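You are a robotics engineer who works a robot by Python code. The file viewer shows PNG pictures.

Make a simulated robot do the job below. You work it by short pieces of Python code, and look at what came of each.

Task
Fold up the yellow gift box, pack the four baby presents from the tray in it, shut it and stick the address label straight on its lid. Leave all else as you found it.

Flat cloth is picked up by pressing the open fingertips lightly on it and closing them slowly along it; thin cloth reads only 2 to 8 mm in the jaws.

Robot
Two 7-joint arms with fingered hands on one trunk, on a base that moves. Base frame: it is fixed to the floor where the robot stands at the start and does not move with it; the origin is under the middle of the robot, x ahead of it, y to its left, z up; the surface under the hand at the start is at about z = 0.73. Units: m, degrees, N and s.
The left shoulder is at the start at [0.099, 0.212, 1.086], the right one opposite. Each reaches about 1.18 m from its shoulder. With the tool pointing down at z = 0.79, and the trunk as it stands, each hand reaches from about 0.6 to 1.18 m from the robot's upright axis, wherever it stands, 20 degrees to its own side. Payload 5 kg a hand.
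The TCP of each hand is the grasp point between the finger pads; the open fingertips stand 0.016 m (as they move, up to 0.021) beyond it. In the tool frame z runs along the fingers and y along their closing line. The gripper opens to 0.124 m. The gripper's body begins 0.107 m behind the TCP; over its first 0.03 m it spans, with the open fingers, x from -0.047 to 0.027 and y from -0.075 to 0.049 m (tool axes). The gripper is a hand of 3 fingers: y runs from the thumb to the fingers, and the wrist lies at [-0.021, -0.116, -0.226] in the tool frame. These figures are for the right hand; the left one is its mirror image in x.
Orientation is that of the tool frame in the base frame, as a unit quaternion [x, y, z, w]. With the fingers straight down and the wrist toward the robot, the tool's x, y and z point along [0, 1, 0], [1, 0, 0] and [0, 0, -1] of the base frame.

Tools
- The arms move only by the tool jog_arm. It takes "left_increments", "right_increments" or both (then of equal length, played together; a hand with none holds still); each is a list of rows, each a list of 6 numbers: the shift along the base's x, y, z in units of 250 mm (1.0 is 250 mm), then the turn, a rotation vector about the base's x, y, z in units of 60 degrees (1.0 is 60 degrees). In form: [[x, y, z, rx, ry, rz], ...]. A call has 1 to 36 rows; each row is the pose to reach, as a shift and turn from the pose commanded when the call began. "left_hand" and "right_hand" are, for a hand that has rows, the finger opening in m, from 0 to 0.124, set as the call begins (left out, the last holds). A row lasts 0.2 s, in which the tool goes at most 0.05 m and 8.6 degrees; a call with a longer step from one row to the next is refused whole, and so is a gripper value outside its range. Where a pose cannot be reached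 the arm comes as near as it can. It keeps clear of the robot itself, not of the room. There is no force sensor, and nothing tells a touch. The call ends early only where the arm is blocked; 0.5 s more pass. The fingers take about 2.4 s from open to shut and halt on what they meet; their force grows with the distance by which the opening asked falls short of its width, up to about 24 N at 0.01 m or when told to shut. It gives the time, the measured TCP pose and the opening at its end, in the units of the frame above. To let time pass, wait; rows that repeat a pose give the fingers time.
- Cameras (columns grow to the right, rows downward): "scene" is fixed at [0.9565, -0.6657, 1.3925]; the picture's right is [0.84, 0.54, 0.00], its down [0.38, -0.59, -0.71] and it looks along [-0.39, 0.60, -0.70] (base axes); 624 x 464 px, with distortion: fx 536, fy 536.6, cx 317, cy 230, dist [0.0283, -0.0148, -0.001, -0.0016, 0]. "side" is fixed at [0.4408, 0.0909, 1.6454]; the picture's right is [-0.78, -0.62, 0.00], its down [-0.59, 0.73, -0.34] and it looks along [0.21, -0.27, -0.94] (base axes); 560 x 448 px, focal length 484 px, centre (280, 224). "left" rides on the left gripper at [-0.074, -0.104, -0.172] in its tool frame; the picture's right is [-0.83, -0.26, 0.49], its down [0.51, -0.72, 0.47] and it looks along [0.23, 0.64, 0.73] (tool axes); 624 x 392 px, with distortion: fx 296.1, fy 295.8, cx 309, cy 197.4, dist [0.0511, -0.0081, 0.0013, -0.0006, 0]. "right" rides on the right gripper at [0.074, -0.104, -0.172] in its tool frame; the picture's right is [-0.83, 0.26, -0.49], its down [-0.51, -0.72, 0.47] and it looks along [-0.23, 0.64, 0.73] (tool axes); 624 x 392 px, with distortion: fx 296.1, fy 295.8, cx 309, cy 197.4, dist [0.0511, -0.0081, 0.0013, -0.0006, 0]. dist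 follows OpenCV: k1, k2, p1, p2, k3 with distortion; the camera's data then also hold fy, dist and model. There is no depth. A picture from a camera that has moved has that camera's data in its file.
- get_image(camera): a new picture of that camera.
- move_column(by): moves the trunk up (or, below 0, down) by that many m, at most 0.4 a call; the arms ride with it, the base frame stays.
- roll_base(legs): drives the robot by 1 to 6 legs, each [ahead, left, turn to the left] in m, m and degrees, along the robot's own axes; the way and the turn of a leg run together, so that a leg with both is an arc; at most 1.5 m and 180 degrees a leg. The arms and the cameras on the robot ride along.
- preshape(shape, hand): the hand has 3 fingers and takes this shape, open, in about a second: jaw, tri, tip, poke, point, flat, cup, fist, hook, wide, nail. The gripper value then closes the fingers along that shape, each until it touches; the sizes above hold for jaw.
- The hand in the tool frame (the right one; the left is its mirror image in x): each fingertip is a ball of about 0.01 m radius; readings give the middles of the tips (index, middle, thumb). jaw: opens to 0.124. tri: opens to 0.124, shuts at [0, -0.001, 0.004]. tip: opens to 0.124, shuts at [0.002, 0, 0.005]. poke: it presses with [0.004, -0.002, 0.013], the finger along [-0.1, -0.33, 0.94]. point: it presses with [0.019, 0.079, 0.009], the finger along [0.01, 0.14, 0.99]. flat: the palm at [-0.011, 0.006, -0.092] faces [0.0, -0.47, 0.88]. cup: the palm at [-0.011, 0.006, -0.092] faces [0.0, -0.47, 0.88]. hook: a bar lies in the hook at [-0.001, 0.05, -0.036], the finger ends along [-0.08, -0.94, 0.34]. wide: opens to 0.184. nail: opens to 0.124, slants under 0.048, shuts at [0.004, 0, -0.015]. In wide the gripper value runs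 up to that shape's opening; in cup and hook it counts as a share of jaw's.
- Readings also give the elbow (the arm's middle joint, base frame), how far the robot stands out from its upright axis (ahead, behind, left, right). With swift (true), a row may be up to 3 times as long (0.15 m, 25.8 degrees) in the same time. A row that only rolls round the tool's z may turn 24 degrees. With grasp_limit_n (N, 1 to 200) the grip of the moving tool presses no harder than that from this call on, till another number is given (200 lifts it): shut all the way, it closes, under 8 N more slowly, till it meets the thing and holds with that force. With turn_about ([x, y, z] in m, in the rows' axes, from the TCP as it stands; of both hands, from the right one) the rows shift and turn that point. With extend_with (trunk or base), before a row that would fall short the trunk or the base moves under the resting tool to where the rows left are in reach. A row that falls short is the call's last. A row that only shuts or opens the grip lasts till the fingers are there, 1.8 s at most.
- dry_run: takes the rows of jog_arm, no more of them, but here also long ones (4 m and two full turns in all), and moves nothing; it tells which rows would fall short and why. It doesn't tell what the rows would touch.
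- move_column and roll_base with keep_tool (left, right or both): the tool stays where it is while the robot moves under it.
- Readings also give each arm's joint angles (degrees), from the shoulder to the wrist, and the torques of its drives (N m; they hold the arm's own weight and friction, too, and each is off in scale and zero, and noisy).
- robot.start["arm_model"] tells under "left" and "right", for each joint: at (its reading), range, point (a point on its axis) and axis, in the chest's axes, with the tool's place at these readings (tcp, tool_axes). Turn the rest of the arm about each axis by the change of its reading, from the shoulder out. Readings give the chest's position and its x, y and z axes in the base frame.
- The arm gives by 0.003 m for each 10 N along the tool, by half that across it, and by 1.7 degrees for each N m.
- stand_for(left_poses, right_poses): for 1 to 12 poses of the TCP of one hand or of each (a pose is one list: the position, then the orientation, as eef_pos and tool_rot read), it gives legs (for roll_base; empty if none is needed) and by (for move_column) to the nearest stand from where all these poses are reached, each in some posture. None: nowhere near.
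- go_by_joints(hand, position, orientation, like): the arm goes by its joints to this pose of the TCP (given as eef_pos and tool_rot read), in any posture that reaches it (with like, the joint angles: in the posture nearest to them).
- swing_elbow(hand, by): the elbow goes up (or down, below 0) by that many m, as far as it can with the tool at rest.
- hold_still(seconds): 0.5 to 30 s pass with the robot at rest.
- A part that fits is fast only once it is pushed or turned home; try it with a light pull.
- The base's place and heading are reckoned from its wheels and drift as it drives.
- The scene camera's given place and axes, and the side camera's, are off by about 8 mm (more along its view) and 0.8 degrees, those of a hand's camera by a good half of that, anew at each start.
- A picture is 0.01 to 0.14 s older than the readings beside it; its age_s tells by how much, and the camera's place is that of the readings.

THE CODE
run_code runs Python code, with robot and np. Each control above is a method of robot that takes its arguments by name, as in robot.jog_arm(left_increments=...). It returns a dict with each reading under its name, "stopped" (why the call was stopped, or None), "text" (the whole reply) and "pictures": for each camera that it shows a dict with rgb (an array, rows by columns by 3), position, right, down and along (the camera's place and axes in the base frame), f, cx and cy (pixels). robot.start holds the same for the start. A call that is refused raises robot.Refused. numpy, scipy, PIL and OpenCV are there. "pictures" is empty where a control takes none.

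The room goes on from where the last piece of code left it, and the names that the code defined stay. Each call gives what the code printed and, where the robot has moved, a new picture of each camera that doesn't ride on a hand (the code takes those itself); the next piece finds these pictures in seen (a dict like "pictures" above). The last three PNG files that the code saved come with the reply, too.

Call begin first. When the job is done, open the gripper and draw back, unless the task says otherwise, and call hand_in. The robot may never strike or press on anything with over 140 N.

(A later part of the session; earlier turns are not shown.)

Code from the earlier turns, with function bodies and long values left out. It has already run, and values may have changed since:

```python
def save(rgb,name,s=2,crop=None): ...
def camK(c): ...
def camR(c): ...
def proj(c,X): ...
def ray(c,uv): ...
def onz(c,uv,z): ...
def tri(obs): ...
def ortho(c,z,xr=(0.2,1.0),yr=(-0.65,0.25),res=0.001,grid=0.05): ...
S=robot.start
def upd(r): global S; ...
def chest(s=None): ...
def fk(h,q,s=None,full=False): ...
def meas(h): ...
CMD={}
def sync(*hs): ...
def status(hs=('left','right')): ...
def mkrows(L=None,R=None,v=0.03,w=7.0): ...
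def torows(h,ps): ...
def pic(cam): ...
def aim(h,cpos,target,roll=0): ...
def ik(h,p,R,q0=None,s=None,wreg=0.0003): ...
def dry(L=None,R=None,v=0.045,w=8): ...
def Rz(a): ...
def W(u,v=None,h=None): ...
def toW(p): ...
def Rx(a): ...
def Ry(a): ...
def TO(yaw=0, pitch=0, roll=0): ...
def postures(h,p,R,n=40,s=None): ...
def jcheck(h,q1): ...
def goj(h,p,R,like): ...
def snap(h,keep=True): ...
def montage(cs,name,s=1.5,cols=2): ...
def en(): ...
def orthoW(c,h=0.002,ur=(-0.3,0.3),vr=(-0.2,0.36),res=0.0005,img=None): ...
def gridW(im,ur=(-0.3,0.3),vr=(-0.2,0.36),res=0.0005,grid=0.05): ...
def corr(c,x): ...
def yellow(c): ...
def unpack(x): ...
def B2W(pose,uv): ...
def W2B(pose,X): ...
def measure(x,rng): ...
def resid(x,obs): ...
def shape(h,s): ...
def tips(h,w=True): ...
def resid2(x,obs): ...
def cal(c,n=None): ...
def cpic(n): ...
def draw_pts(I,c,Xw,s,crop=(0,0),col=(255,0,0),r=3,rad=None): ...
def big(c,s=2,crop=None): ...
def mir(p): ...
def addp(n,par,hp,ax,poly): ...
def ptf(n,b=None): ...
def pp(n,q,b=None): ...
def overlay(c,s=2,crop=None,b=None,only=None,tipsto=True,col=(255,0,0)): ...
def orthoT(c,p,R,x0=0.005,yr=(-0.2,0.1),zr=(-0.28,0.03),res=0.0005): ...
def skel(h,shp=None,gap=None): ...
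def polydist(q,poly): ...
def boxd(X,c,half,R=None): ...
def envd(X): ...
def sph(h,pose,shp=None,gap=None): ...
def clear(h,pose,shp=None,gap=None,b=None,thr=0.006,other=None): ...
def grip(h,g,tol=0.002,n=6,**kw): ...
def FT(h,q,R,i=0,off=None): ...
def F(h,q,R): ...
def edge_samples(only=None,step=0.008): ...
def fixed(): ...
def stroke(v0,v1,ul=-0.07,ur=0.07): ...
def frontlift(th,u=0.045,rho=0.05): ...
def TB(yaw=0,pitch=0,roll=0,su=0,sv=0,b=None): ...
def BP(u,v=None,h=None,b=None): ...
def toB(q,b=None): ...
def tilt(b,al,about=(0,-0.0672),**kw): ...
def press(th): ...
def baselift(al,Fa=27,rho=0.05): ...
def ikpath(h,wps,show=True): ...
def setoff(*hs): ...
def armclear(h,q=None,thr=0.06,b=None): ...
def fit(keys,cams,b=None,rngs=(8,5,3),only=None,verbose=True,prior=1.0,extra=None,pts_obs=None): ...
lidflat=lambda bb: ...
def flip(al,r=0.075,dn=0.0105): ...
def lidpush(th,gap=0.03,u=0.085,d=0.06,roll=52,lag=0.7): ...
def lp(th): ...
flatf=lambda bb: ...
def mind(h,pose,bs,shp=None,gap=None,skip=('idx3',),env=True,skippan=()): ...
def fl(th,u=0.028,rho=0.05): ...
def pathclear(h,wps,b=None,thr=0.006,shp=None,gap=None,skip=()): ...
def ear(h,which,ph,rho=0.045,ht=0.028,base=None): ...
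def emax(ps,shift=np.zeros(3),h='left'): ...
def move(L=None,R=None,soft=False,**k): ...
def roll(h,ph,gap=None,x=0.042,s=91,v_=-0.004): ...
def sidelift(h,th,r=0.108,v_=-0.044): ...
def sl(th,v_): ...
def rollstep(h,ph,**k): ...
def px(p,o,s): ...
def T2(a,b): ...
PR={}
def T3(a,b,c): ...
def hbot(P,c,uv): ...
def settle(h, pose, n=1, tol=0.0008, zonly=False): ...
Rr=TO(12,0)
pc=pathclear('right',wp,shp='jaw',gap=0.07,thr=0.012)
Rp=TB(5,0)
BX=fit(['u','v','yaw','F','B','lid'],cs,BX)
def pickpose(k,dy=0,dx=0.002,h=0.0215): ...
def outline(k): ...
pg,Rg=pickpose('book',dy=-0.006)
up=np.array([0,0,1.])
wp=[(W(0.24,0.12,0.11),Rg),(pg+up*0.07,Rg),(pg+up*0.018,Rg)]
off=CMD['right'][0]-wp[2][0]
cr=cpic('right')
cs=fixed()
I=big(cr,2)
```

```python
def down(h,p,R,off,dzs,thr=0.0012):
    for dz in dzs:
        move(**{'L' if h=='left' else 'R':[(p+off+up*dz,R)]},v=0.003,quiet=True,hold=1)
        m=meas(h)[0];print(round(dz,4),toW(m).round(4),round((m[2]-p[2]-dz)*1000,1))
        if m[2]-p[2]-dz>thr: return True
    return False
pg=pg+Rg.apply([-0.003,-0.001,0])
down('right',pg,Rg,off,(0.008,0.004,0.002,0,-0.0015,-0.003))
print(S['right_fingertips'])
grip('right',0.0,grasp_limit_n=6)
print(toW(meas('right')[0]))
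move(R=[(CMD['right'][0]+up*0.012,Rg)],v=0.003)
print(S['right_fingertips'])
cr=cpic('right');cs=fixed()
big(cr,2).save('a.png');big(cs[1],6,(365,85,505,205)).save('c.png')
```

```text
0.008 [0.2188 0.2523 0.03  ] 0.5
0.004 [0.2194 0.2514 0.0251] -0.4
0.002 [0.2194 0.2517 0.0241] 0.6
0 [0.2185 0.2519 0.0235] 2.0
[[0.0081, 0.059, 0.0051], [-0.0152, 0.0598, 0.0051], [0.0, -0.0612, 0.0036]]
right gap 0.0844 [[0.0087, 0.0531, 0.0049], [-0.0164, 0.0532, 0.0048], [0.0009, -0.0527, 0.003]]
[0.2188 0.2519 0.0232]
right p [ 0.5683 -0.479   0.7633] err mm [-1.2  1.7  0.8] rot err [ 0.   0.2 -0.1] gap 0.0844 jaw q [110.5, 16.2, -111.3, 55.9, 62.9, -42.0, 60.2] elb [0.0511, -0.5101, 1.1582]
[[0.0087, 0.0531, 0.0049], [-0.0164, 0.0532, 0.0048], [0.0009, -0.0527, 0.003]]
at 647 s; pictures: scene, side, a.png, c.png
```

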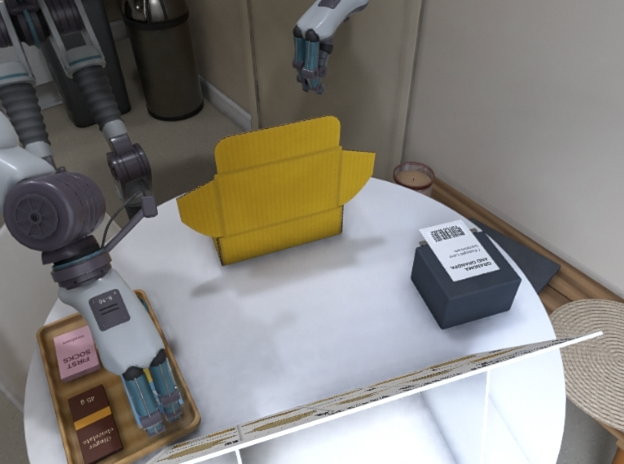

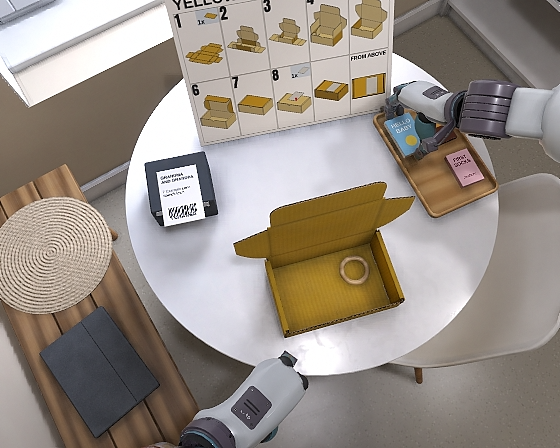

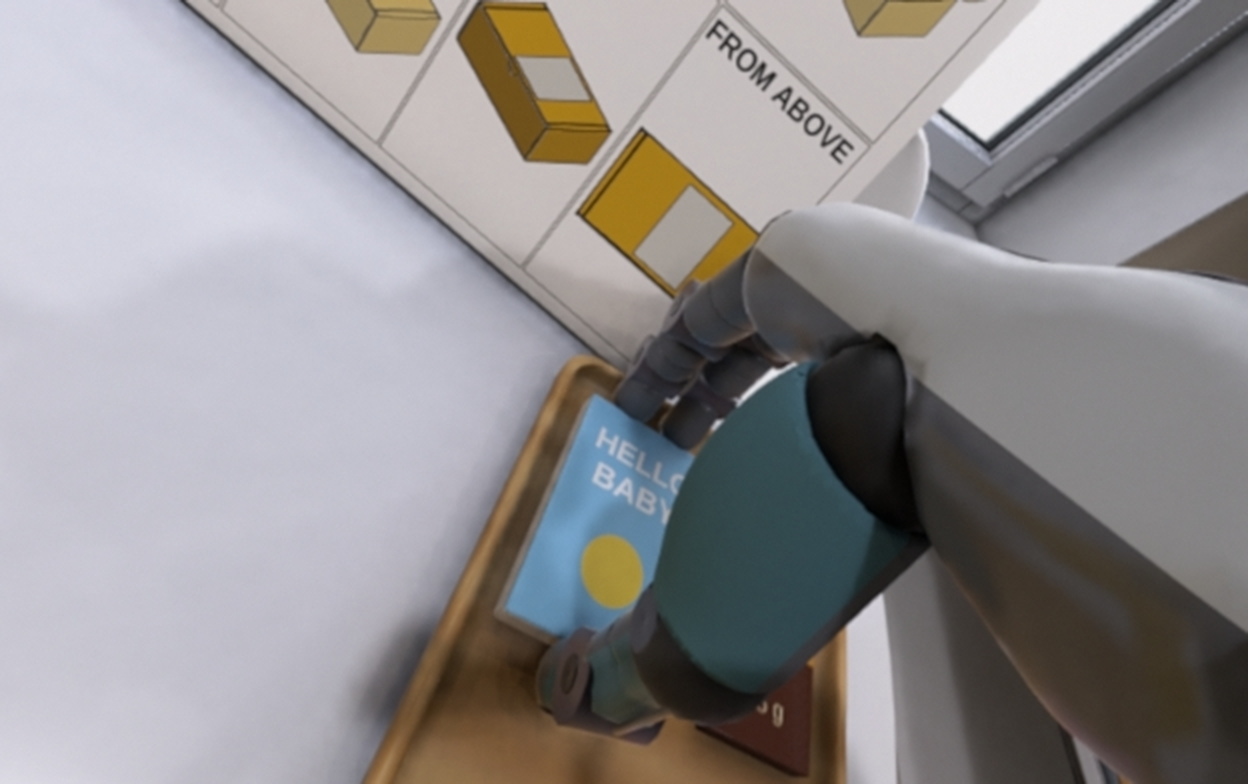

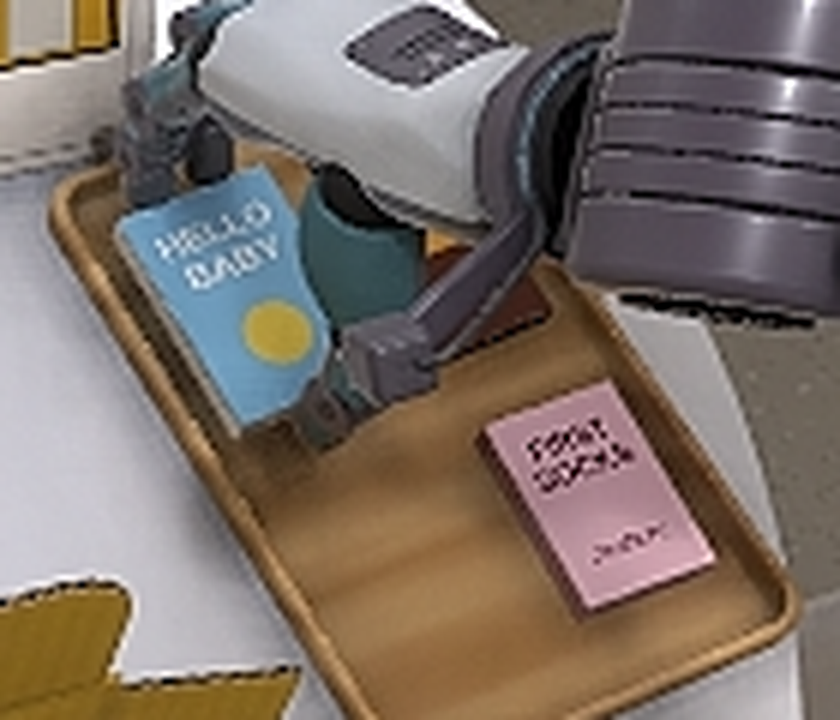

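```python
upd(robot.hold_still(seconds=2));print(S['right_finger_gap'],S['right_fingertips'])
tgt=BP(-0.022,-0.012,0.0)
Rp=TB(90,0,-2)
wp=[(W(0.225,0.24,0.06),Rg),(W(0.24,0.10,0.07),Rg),(W(0.21,-0.03,0.10),TO(40,0)),(W(BP(0.10,-0.03,0.105)),TB(75,0,-2)),(W(BP(-0.02,-0.015,0.105)),Rp),(W(BP(-0.022,-0.012,0.024)),Rp)]
pc=pathclear('right',wp,gap=0.095,thr=0.012);print(pc);ikpath('right',wp)
if S['right_finger_gap']>0.082 and all(v[-2]>3 for v in pc.values()):
    move(R=wp[:5],v=0.015,w=3.5);settle('right',wp[4]);off=CMD['right'][0]-wp[4][0]
cr=cpic('right');cs=fixed()
big(cr,2).save('a.png');overlay(cs[1],4,(220,160,480,350)).save('b.png')
```

```text
0.0844 [[0.0087, 0.0531, 0.0049], [-0.0164, 0.0532, 0.0048], [0.0009, -0.0527, 0.003]]
{'tray': ('mid3', 2.4, 0.0), 'table': ('idx3', 9.5, 0.99), 'base': ('idx3', 6.8, 0.99), 'iL': ('mid3', 11.8, 0.99)}
   [ 113.   19. -111.   62.   62.  -44.   63.] 0.0 0.0 [ 0.58 -0.14  0.45] {}
   [ 116.   29. -112.   92.   47.  -56.   83.] 0.0 0.0 [ 0.67 -0.15  0.47] {}
   [ 120.   34. -115.  109.   46.  -47.   69.] 0.0 0.0 [ 0.7  -0.16  0.5 ] {}
   [ 121.   21. -115.   95.   80.  -30.   14.] 0.0 0.0 [ 0.6  -0.13  0.51] {}
   [ 112.    8. -103.   74.  100.  -39.  -21.] 0.0 0.0 [ 0.49 -0.14  0.45] {}
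   [ 106.    6. -105.   68.   99.  -36.  -26.] 0.0 0.0 [ 0.47 -0.15  0.4 ] {}
at 649 s; pictures: scene, side, a.png, b.png
```

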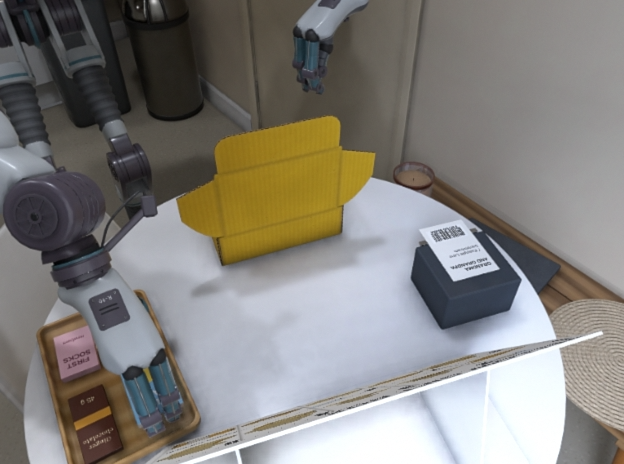

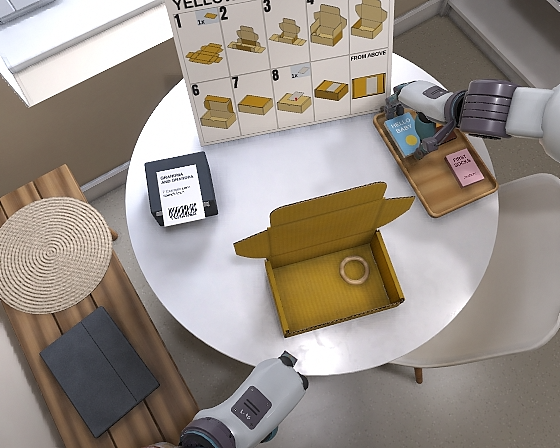

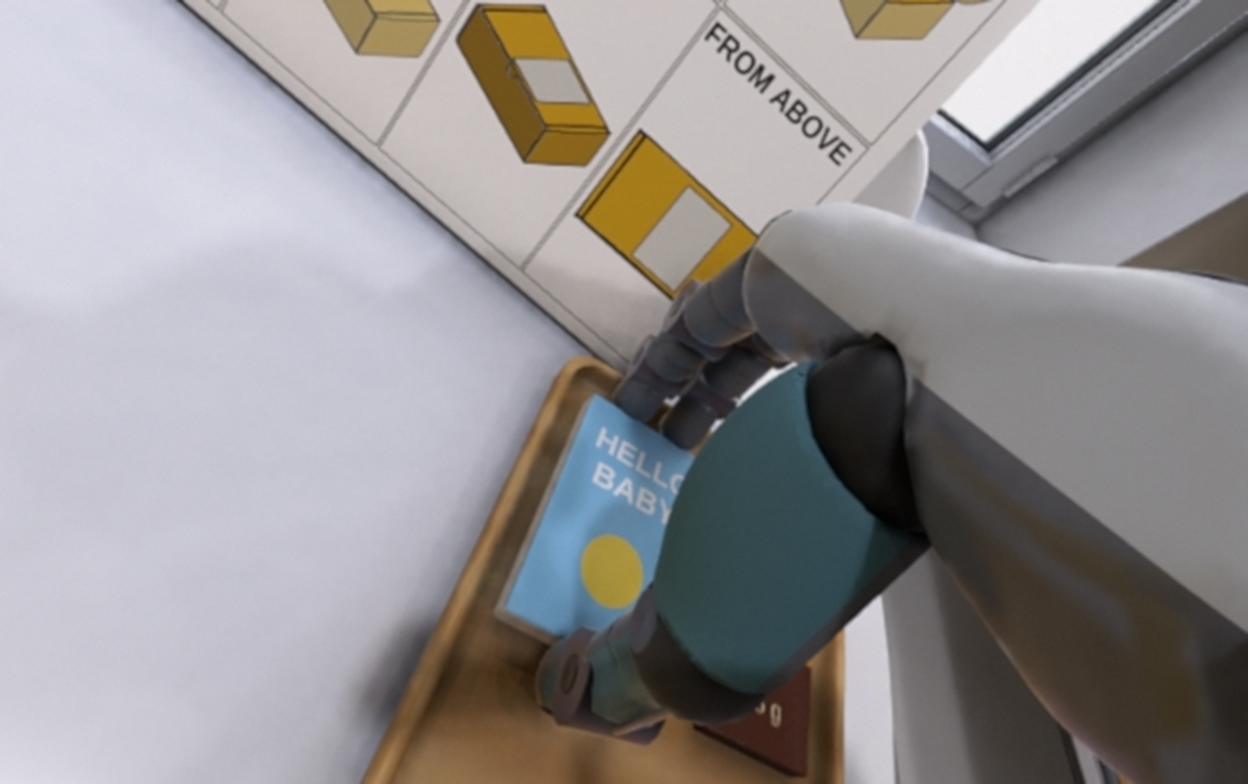

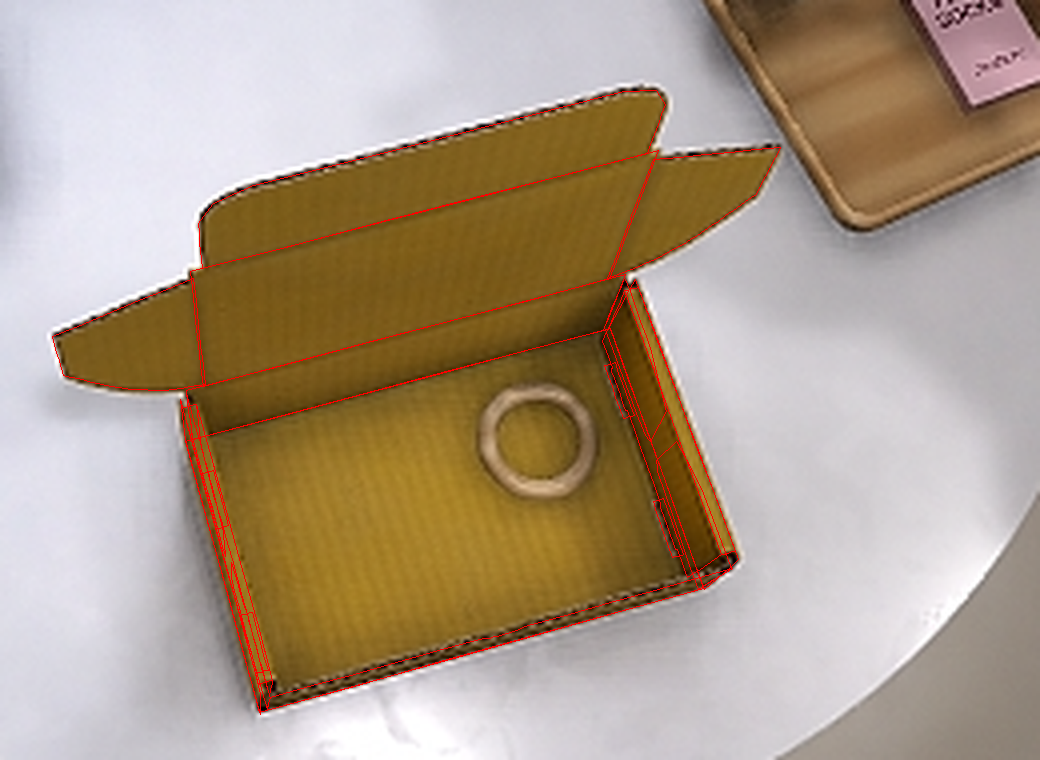

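```python
move(R=wp[:5],v=0.015,w=3.5);settle('right',wp[4]);off=CMD['right'][0]-wp[4][0]
cr=cpic('right');cs=fixed()
big(cr,2).save('a.png');overlay(cs[1],4,(220,160,480,350)).save('b.png')
```

```text
right p [ 0.4955 -0.0939  0.8352] err mm [0.1 2.4 0.2] rot err [-0.   0.2  0.1] gap 0.0864 jaw q [116.4, 6.6, -109.2, 73.9, 106.3, -35.3, -22.7] elb [0.1017, -0.4438, 1.2077]
right at [-0.0371 -0.0408  0.1063] target [-0.0384 -0.0419  0.105 ]
at 659 s; pictures: scene, side, a.png, b.png
```

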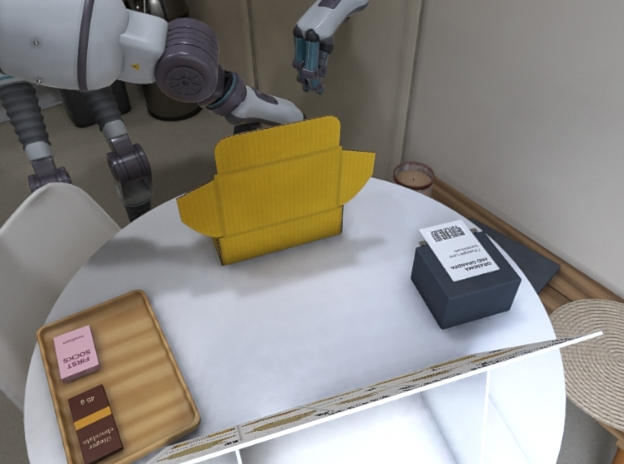

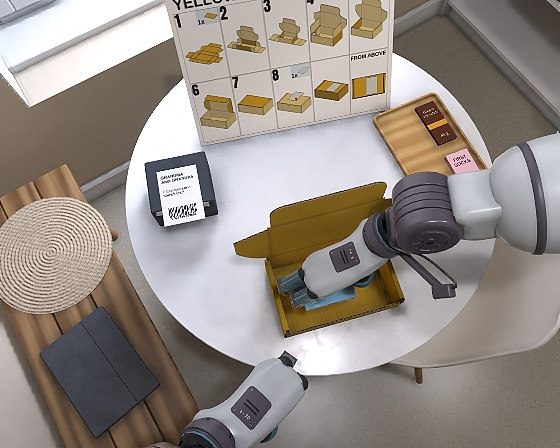

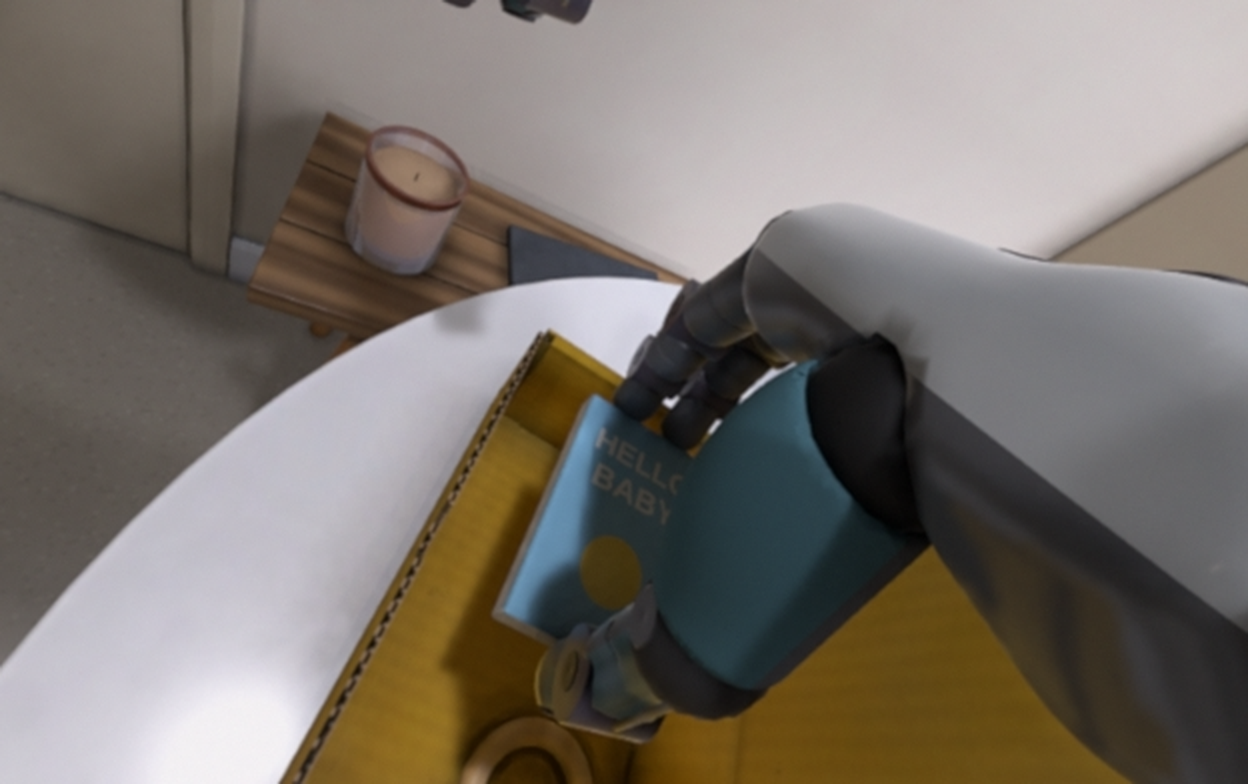

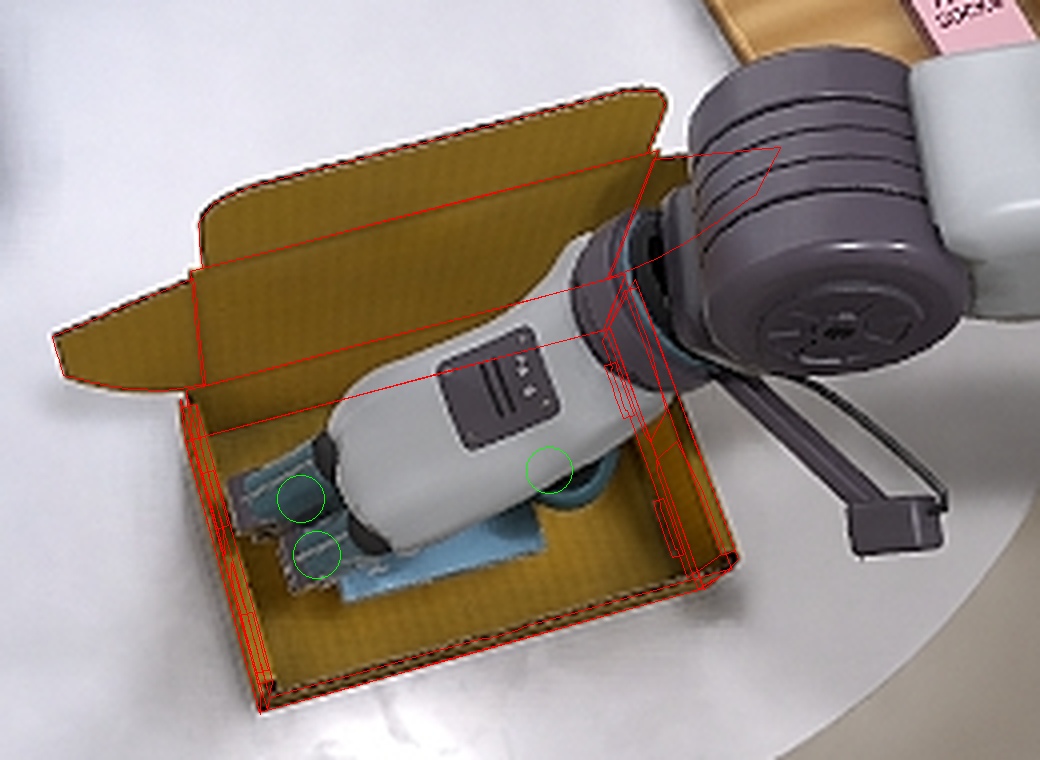

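```python
pl=W(BP(-0.014,-0.016,0.0205))
move(R=[(pl+off+up*0.08,Rp),(pl+off+up*0.012,Rp)],v=0.01,quiet=True)
down('right',pl,Rp,off,(0.005,0.002,0.0),thr=0.002)
grip('right',0.095,grasp_limit_n=200)
cr=cpic('right');big(cr,2).save('a.png')
move(R=[(pl+off+up*0.02,Rp)],v=0.005,quiet=True)
move(R=[wp[4],wp[3],wp[2]],v=0.025,w=5,quiet=True)
cs=fixed();BX=fit(['u','v','yaw','F','B','lid'],cs,BX)
overlay(cs[1],4,(220,160,480,350)).save('b.png')
```

```text
0.005 [-0.0305 -0.0431  0.0253] -0.2
0.002 [-0.0298 -0.0431  0.0251] 2.6
right gap 0.095 [[0.008, 0.0574, 0.0045], [-0.0165, 0.0572, 0.005], [0.0008, -0.0582, 0.0035]]
{'u': -0.0191, 'v': -0.0259, 'yaw': 2.9, 'F': 85.8, 'B': 86.5, 'lid': -0.0} [154, 192] med 0.33
at 669 s; pictures: scene, side, a.png, b.png
```

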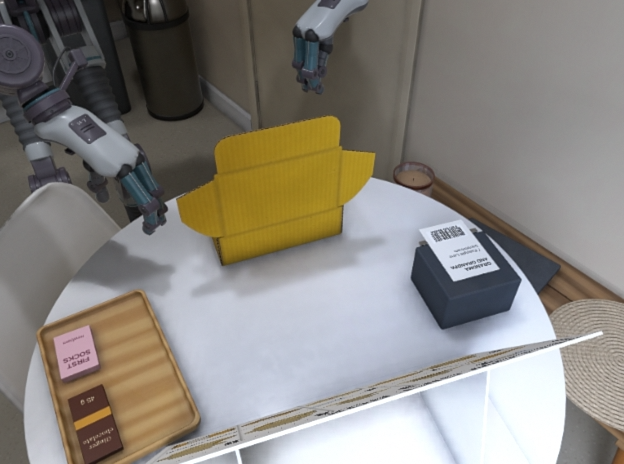

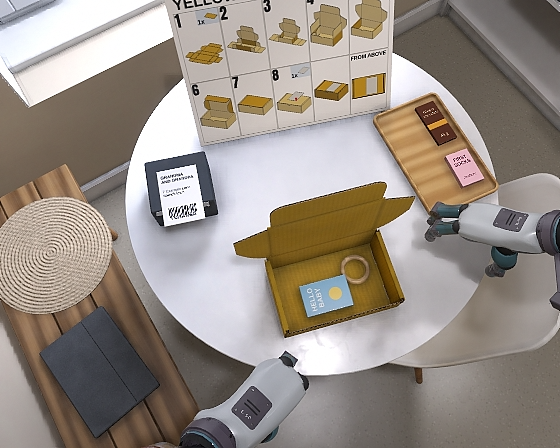

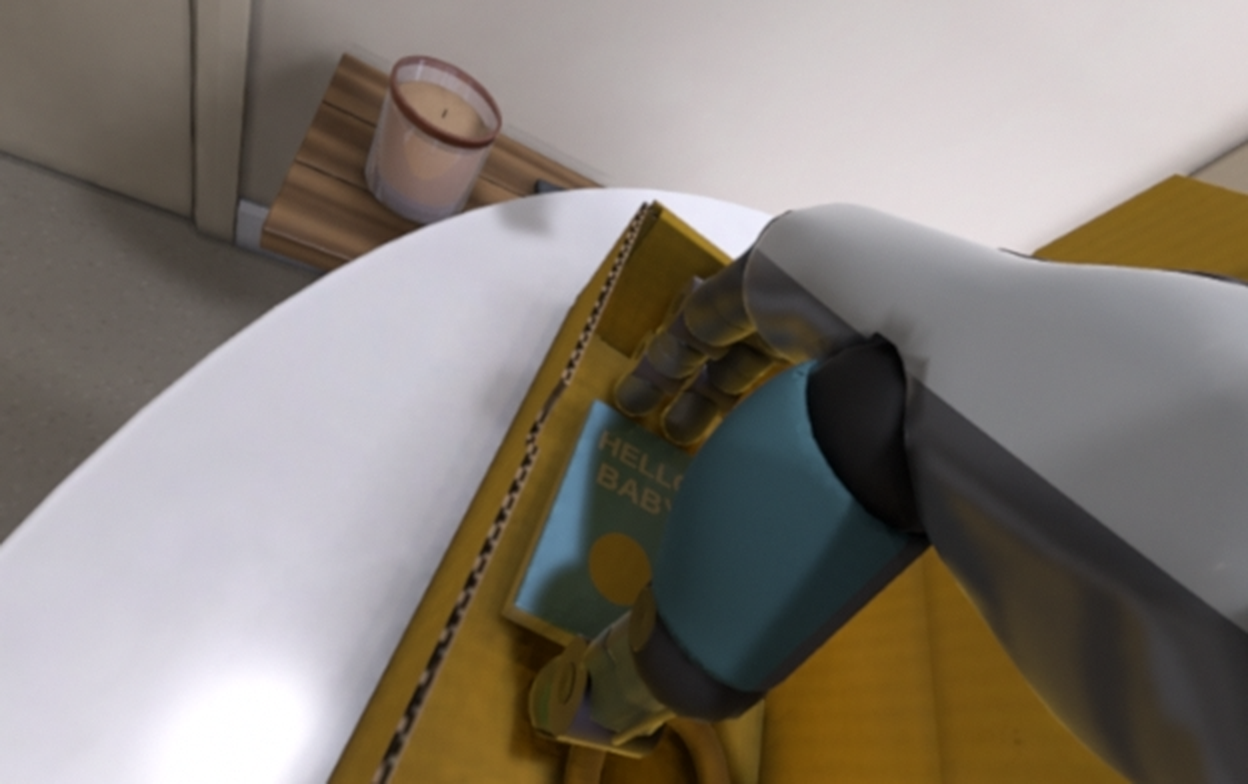

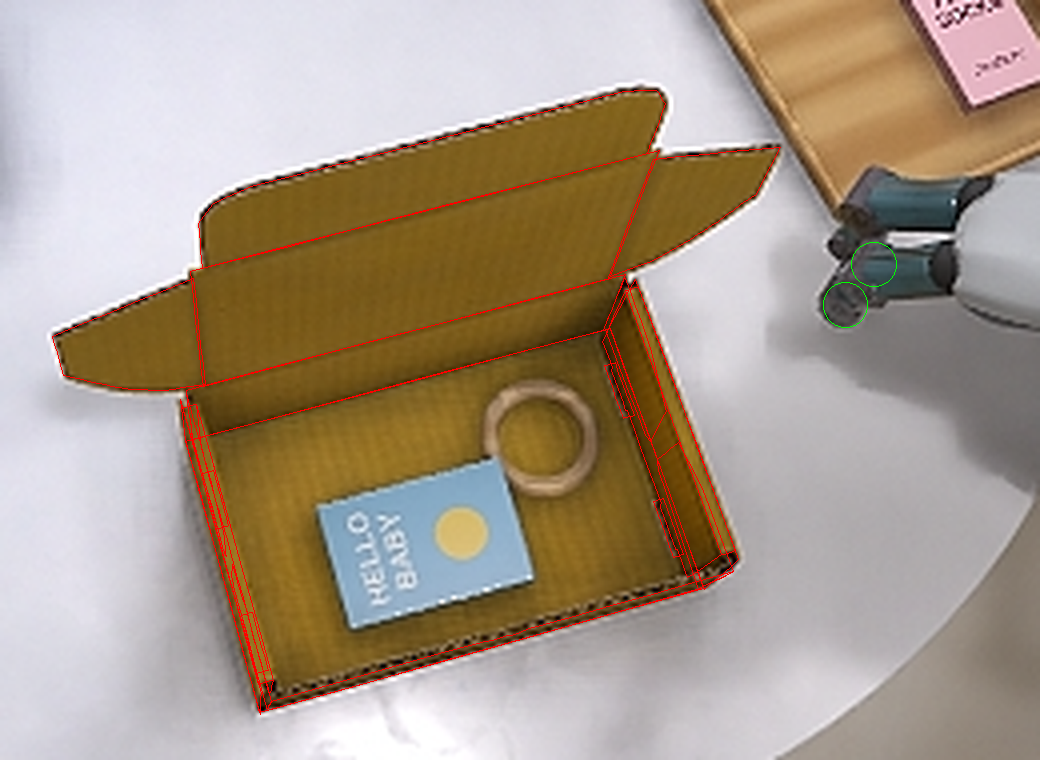

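```python
pg,Rg=pickpose('choc',dy=-0.009,dx=0.0)
wp=[(W(0.27,0.12,0.11),Rg),(pg+up*0.07,Rg),(pg+up*0.018,Rg)]
print(pathclear('right',wp,gap=0.112,thr=0.015));ikpath('right',wp)
grip('right',0.112)
move(R=wp[:2],v=0.025,quiet=True);move(R=wp[2:],v=0.01,quiet=True);settle('right',wp[2]);off=CMD['right'][0]-wp[2][0]
cr=cpic('right');cs=fixed()
I=big(cr,2);draw_pts(I,cr,outline('choc'),2,np.zeros(2),col=(255,0,0),rad=0.002);I.save('a.png')
big(cs[1],6,(365,75,505,195)).save('c.png')
```

```text
{'tray': ('mid3', 2.5, 0.97)}
   [ 122.   32. -115.   93.   52.  -53.   80.] 0.0 0.0 [ 0.69 -0.15  0.51] {}
   [ 117.   25. -112.   64.   67.  -43.   56.] 0.0 0.0 [ 0.63 -0.14  0.47] {}
   [ 113.   23. -113.   60.   65.  -40.   57.] 0.0 0.0 [ 0.62 -0.14  0.44] {}
right gap 0.1121 [[0.0092, 0.0651, 0.0053], [-0.0164, 0.0665, 0.0053], [-0.0003, -0.0675, 0.0042]]
right at [0.2962 0.2661 0.0382] target [0.2948 0.2661 0.0395]
at 676 s; pictures: scene, side, a.png, c.png
```

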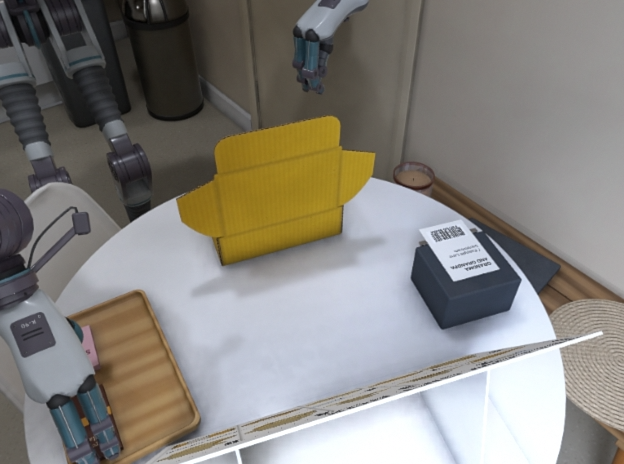

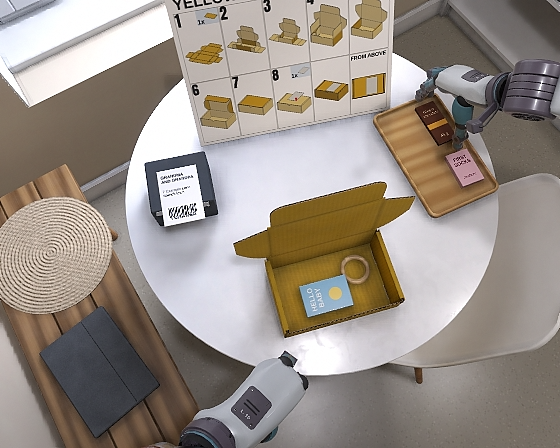

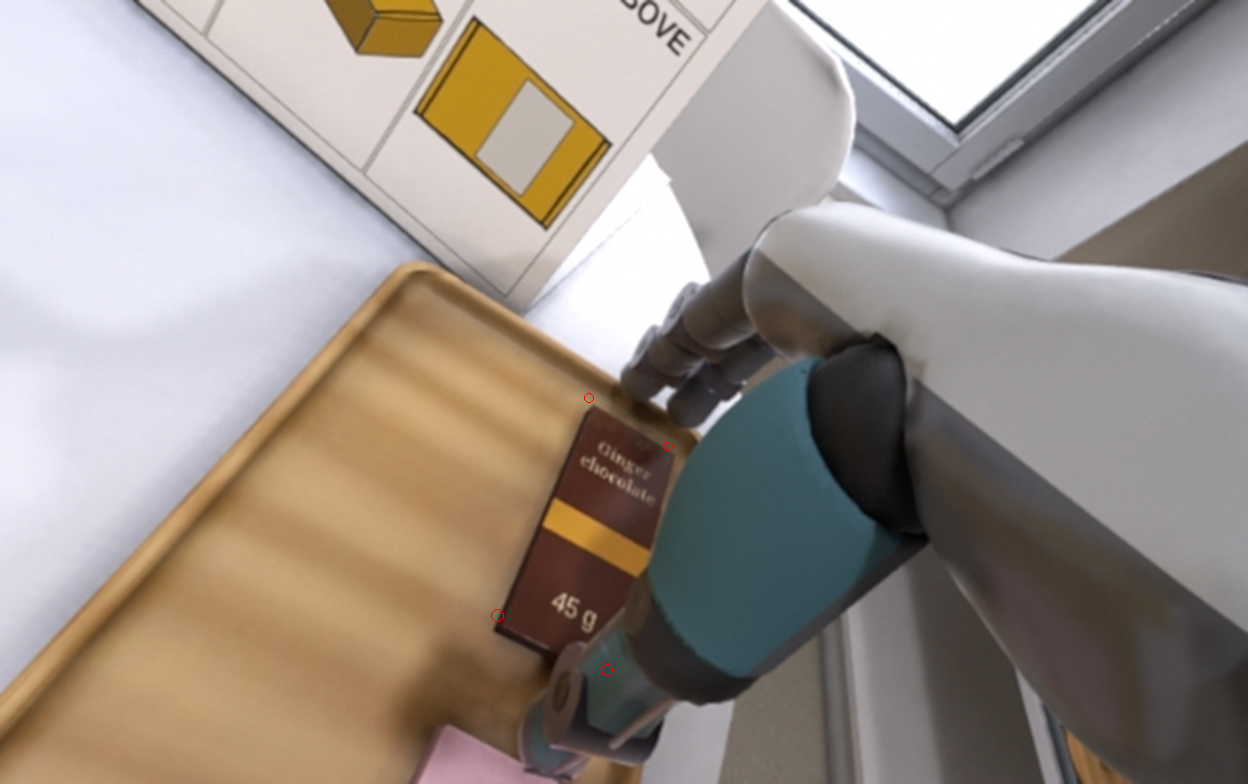

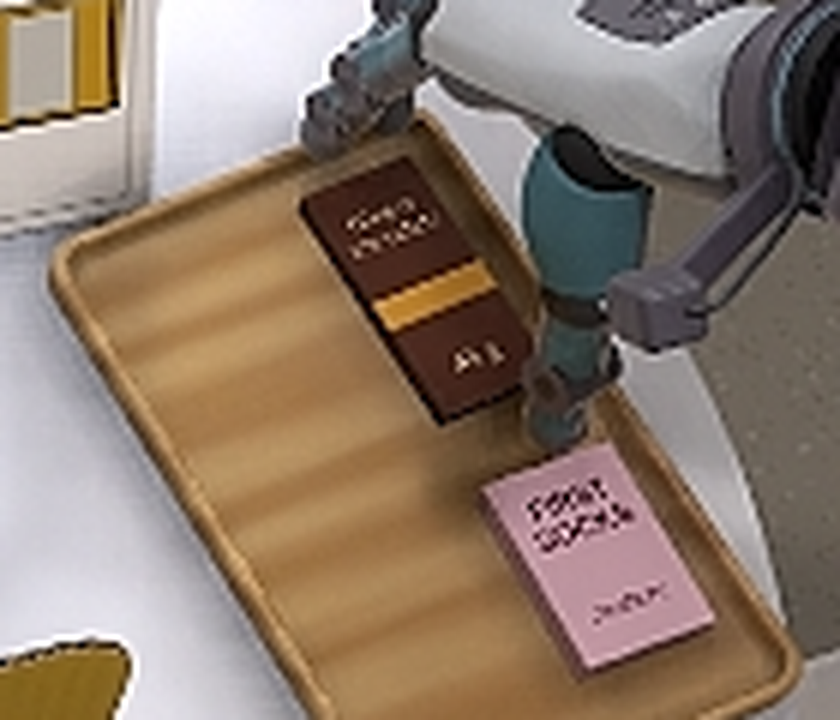

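```python
grip('right',0.102)
pg,Rg=pickpose('choc',dy=-0.006,dx=0.0)
move(R=[(pg+up*0.016,Rg)],v=0.005,quiet=True);settle('right',(pg+up*0.016,Rg));off=CMD['right'][0]-(pg+up*0.016)
down('right',pg,Rg,off,(0.008,0.004,0.002,0,-0.0015,-0.003),thr=0.0018)
print(S['right_fingertips'])
grip('right',0.0,grasp_limit_n=6)
print(toW(meas('right')[0]))
move(R=[(CMD['right'][0]+up*0.012,Rg)],v=0.003)
upd(robot.hold_still(seconds=1.5));print(S['right_finger_gap'],S['right_fingertips'])
cr=cpic('right');cs=fixed()
big(cr,2).save('a.png');big(cs[1],6,(365,75,505,195)).save('c.png')
```

```text
right gap 0.1026 [[0.0079, 0.0613, 0.0049], [-0.0174, 0.0612, 0.0048], [0.0, -0.0619, 0.0043]]
right at [0.2948 0.2701 0.0366] target [0.2941 0.269  0.0375]
0.008 [0.2954 0.2713 0.0302] 0.7
0.004 [0.295  0.2716 0.0297] 4.2
[[0.0074, 0.0607, 0.0043], [-0.0174, 0.0612, 0.0048], [0.0, -0.0619, 0.0043]]
right gap 0.0757 [[0.0082, 0.047, 0.0059], [-0.0161, 0.0514, 0.0045], [0.0004, -0.0464, 0.004]]
[0.2966 0.2711 0.0289]
right p [ 0.5358 -0.5501  0.7678] err mm [-1.6  1.6  0.7] rot err [ 0.1 -0.1  0.4] gap 0.0754 jaw q [113.1, 22.4, -114.3, 59.0, 66.7, -38.2, 55.8] elb [0.0173, -0.5494, 1.1702]
0.0754 [[0.0082, 0.047, 0.0059], [-0.0161, 0.0514, 0.0045], [0.0004, -0.0464, 0.004]]
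at 685 s; pictures: scene, side, a.png, c.png
```

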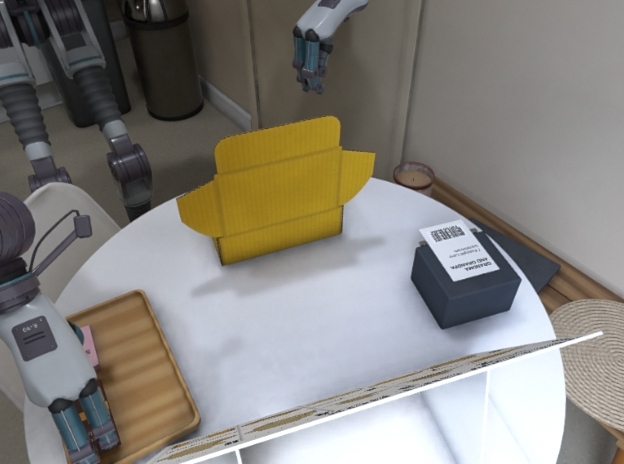

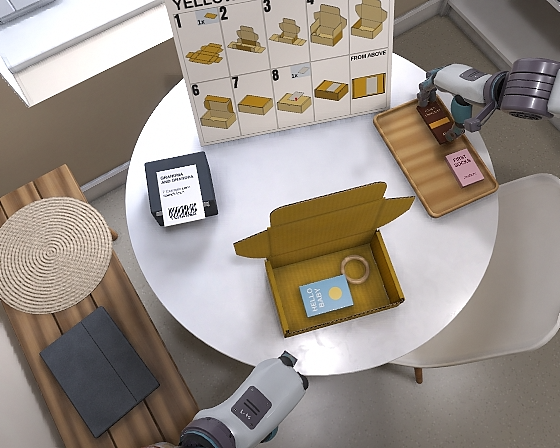

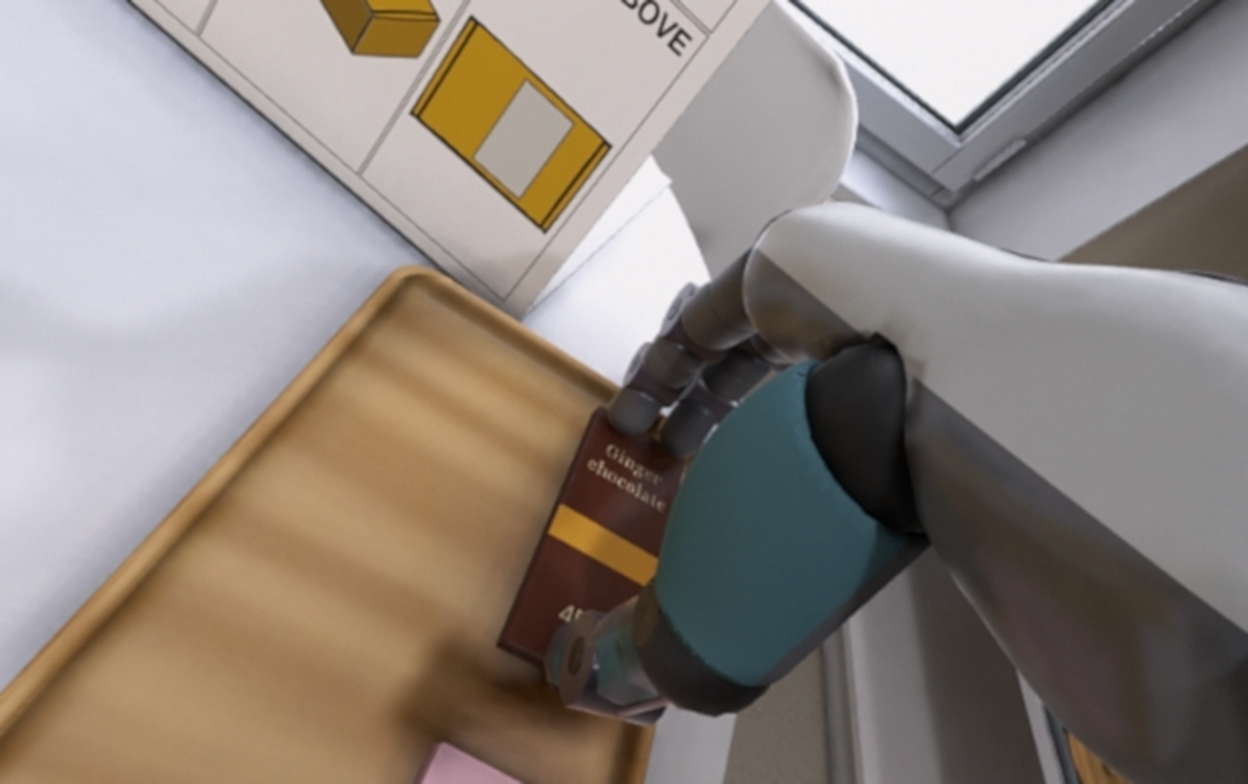

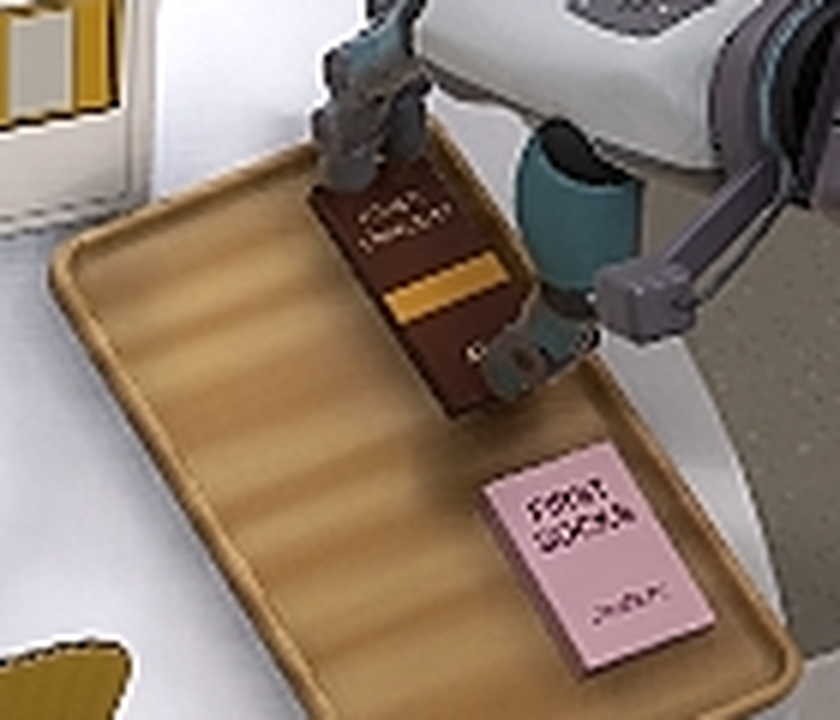

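```python
p0=CMD['right'][0].copy()
p1=p0+Rg.apply([0.045,-0.03,0])-up*0.005
move(R=[(p1,Rg)],v=0.006,quiet=True)
move(R=[(p1-up*0.005,Rg)],v=0.002,hold=1)
grip('right',0.112,grasp_limit_n=200)
cr=cpic('right');cs=fixed()
big(cr,2).save('a.png');big(cs[1],6,(365,75,505,195)).save('c.png')
```

```text
right p [ 0.5285 -0.4977  0.7602] err mm [-1.2  0.5  3.1] rot err [-0.2 -0.1  0.4] gap 0.0754 jaw q [113.4, 21.8, -115.0, 65.2, 59.8, -40.9, 65.6] elb [0.0219, -0.5432, 1.1768]
right gap 0.1136 [[0.0091, 0.0664, 0.0057], [-0.0156, 0.0647, 0.0057], [-0.0001, -0.0673, 0.0042]]
at 690 s; pictures: scene, side, a.png, c.png
```

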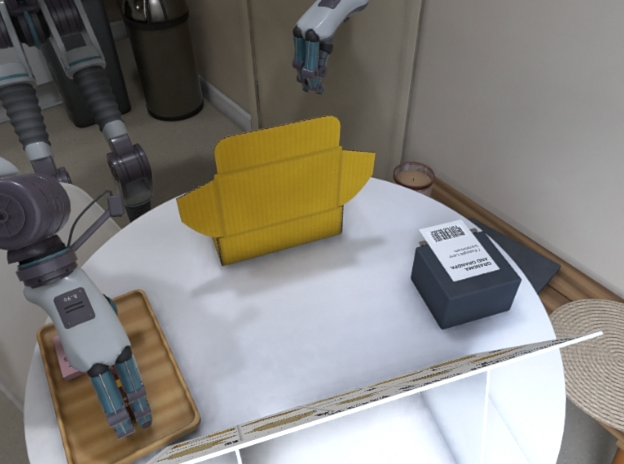

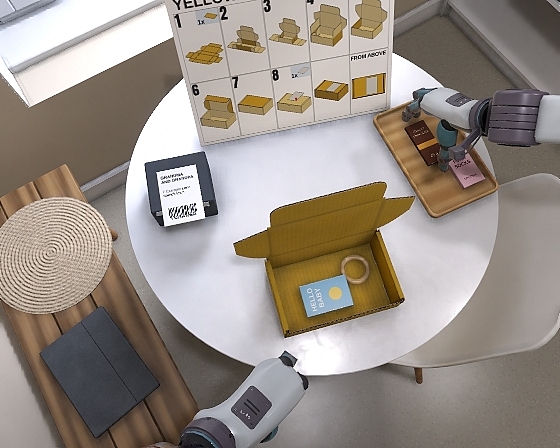

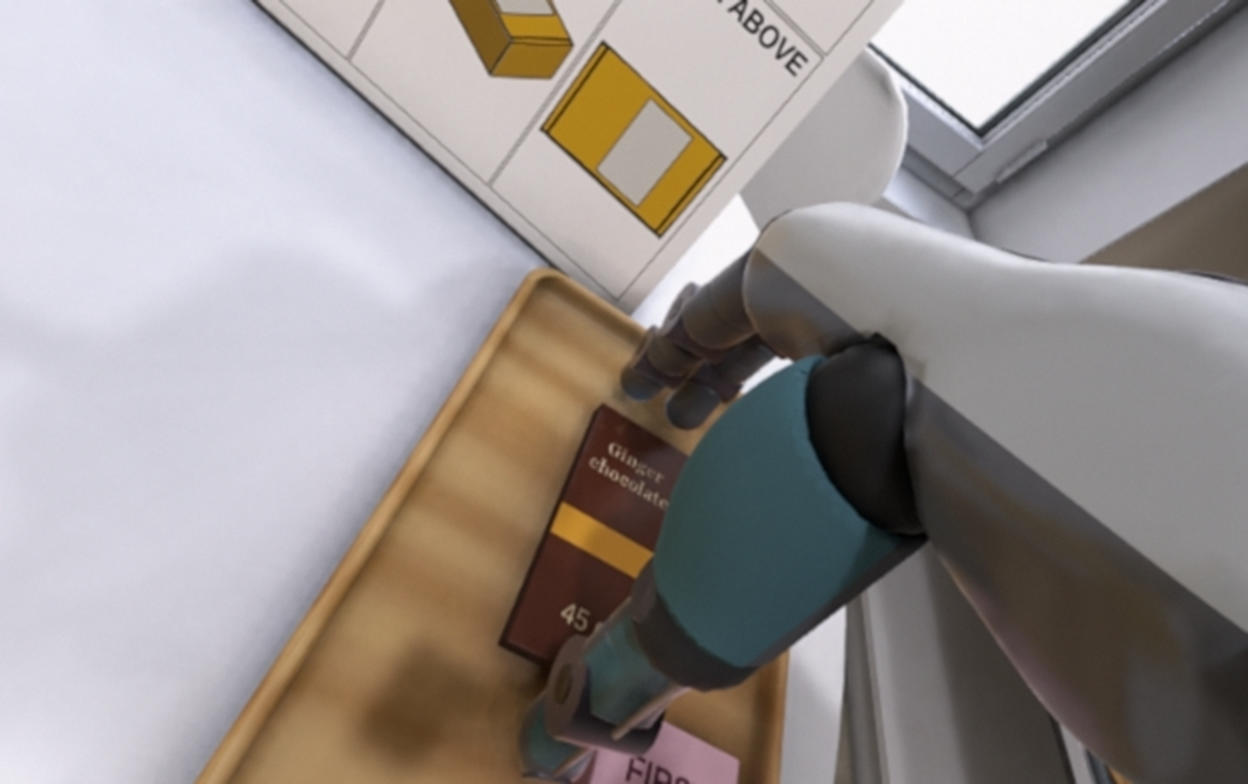

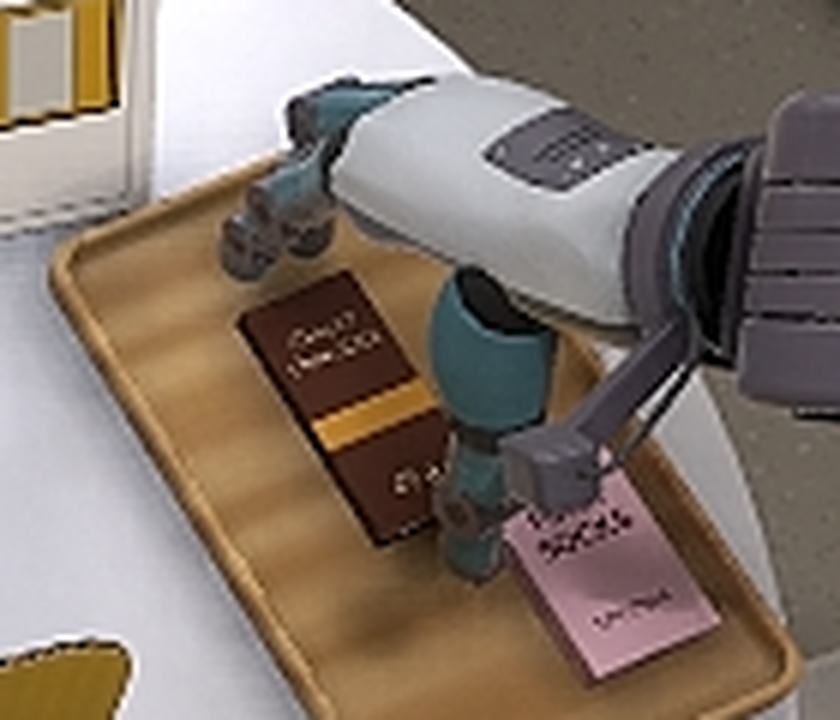

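```python
grip('right',0.106)
pm=meas('right')[0].copy();pg=pm+Rg.apply([0.001,0.001,0]);pg[2]=0.73+0.0215
off=CMD['right'][0]-pm;off[2]=-0.001
down('right',pg,Rg,off,(0.004,0.002,0,-0.0015,-0.003),thr=0.0018)
print(S['right_fingertips'])
grip('right',0.0,grasp_limit_n=6)
print(toW(meas('right')[0]))
move(R=[(CMD['right'][0]+up*0.012,Rg)],v=0.003)
upd(robot.hold_still(seconds=1.5));print(S['right_finger_gap'],S['right_fingertips'])
cr=cpic('right');cs=fixed()
big(cr,2).save('a.png');big(cs[1],6,(365,75,505,195)).save('c.png')
```

```text
right gap 0.1072 [[0.0079, 0.0608, 0.0057], [-0.0164, 0.0622, 0.0047], [0.0002, -0.0598, 0.0036]]
0.004 [0.2576 0.2325 0.0251] -0.4
0.002 [0.2551 0.2325 0.0237] 0.2
0 [0.2567 0.2318 0.0226] 1.1
-0.0015 [0.2567 0.2318 0.0222] 2.2
[[0.0083, 0.0628, 0.0054], [-0.0164, 0.0622, 0.0047], [0.0002, -0.0642, 0.0043]]
right gap 0.0965 [[0.0085, 0.057, 0.0042], [-0.0161, 0.0571, 0.005], [-0.0007, -0.0589, 0.0034]]
[0.2568 0.2322 0.0226]
right p [ 0.5306 -0.4968  0.7614] err mm [-0.4  0.9  0.4] rot err [0.  0.  0.4] gap 0.0965 jaw q [113.3, 21.8, -114.3, 65.1, 60.0, -41.4, 64.9] elb [0.0226, -0.5464, 1.1718]
0.0965 [[0.0085, 0.057, 0.0042], [-0.0161, 0.0571, 0.005], [-0.0007, -0.0589, 0.0034]]
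at 699 s; pictures: scene, side, a.png, c.png
```

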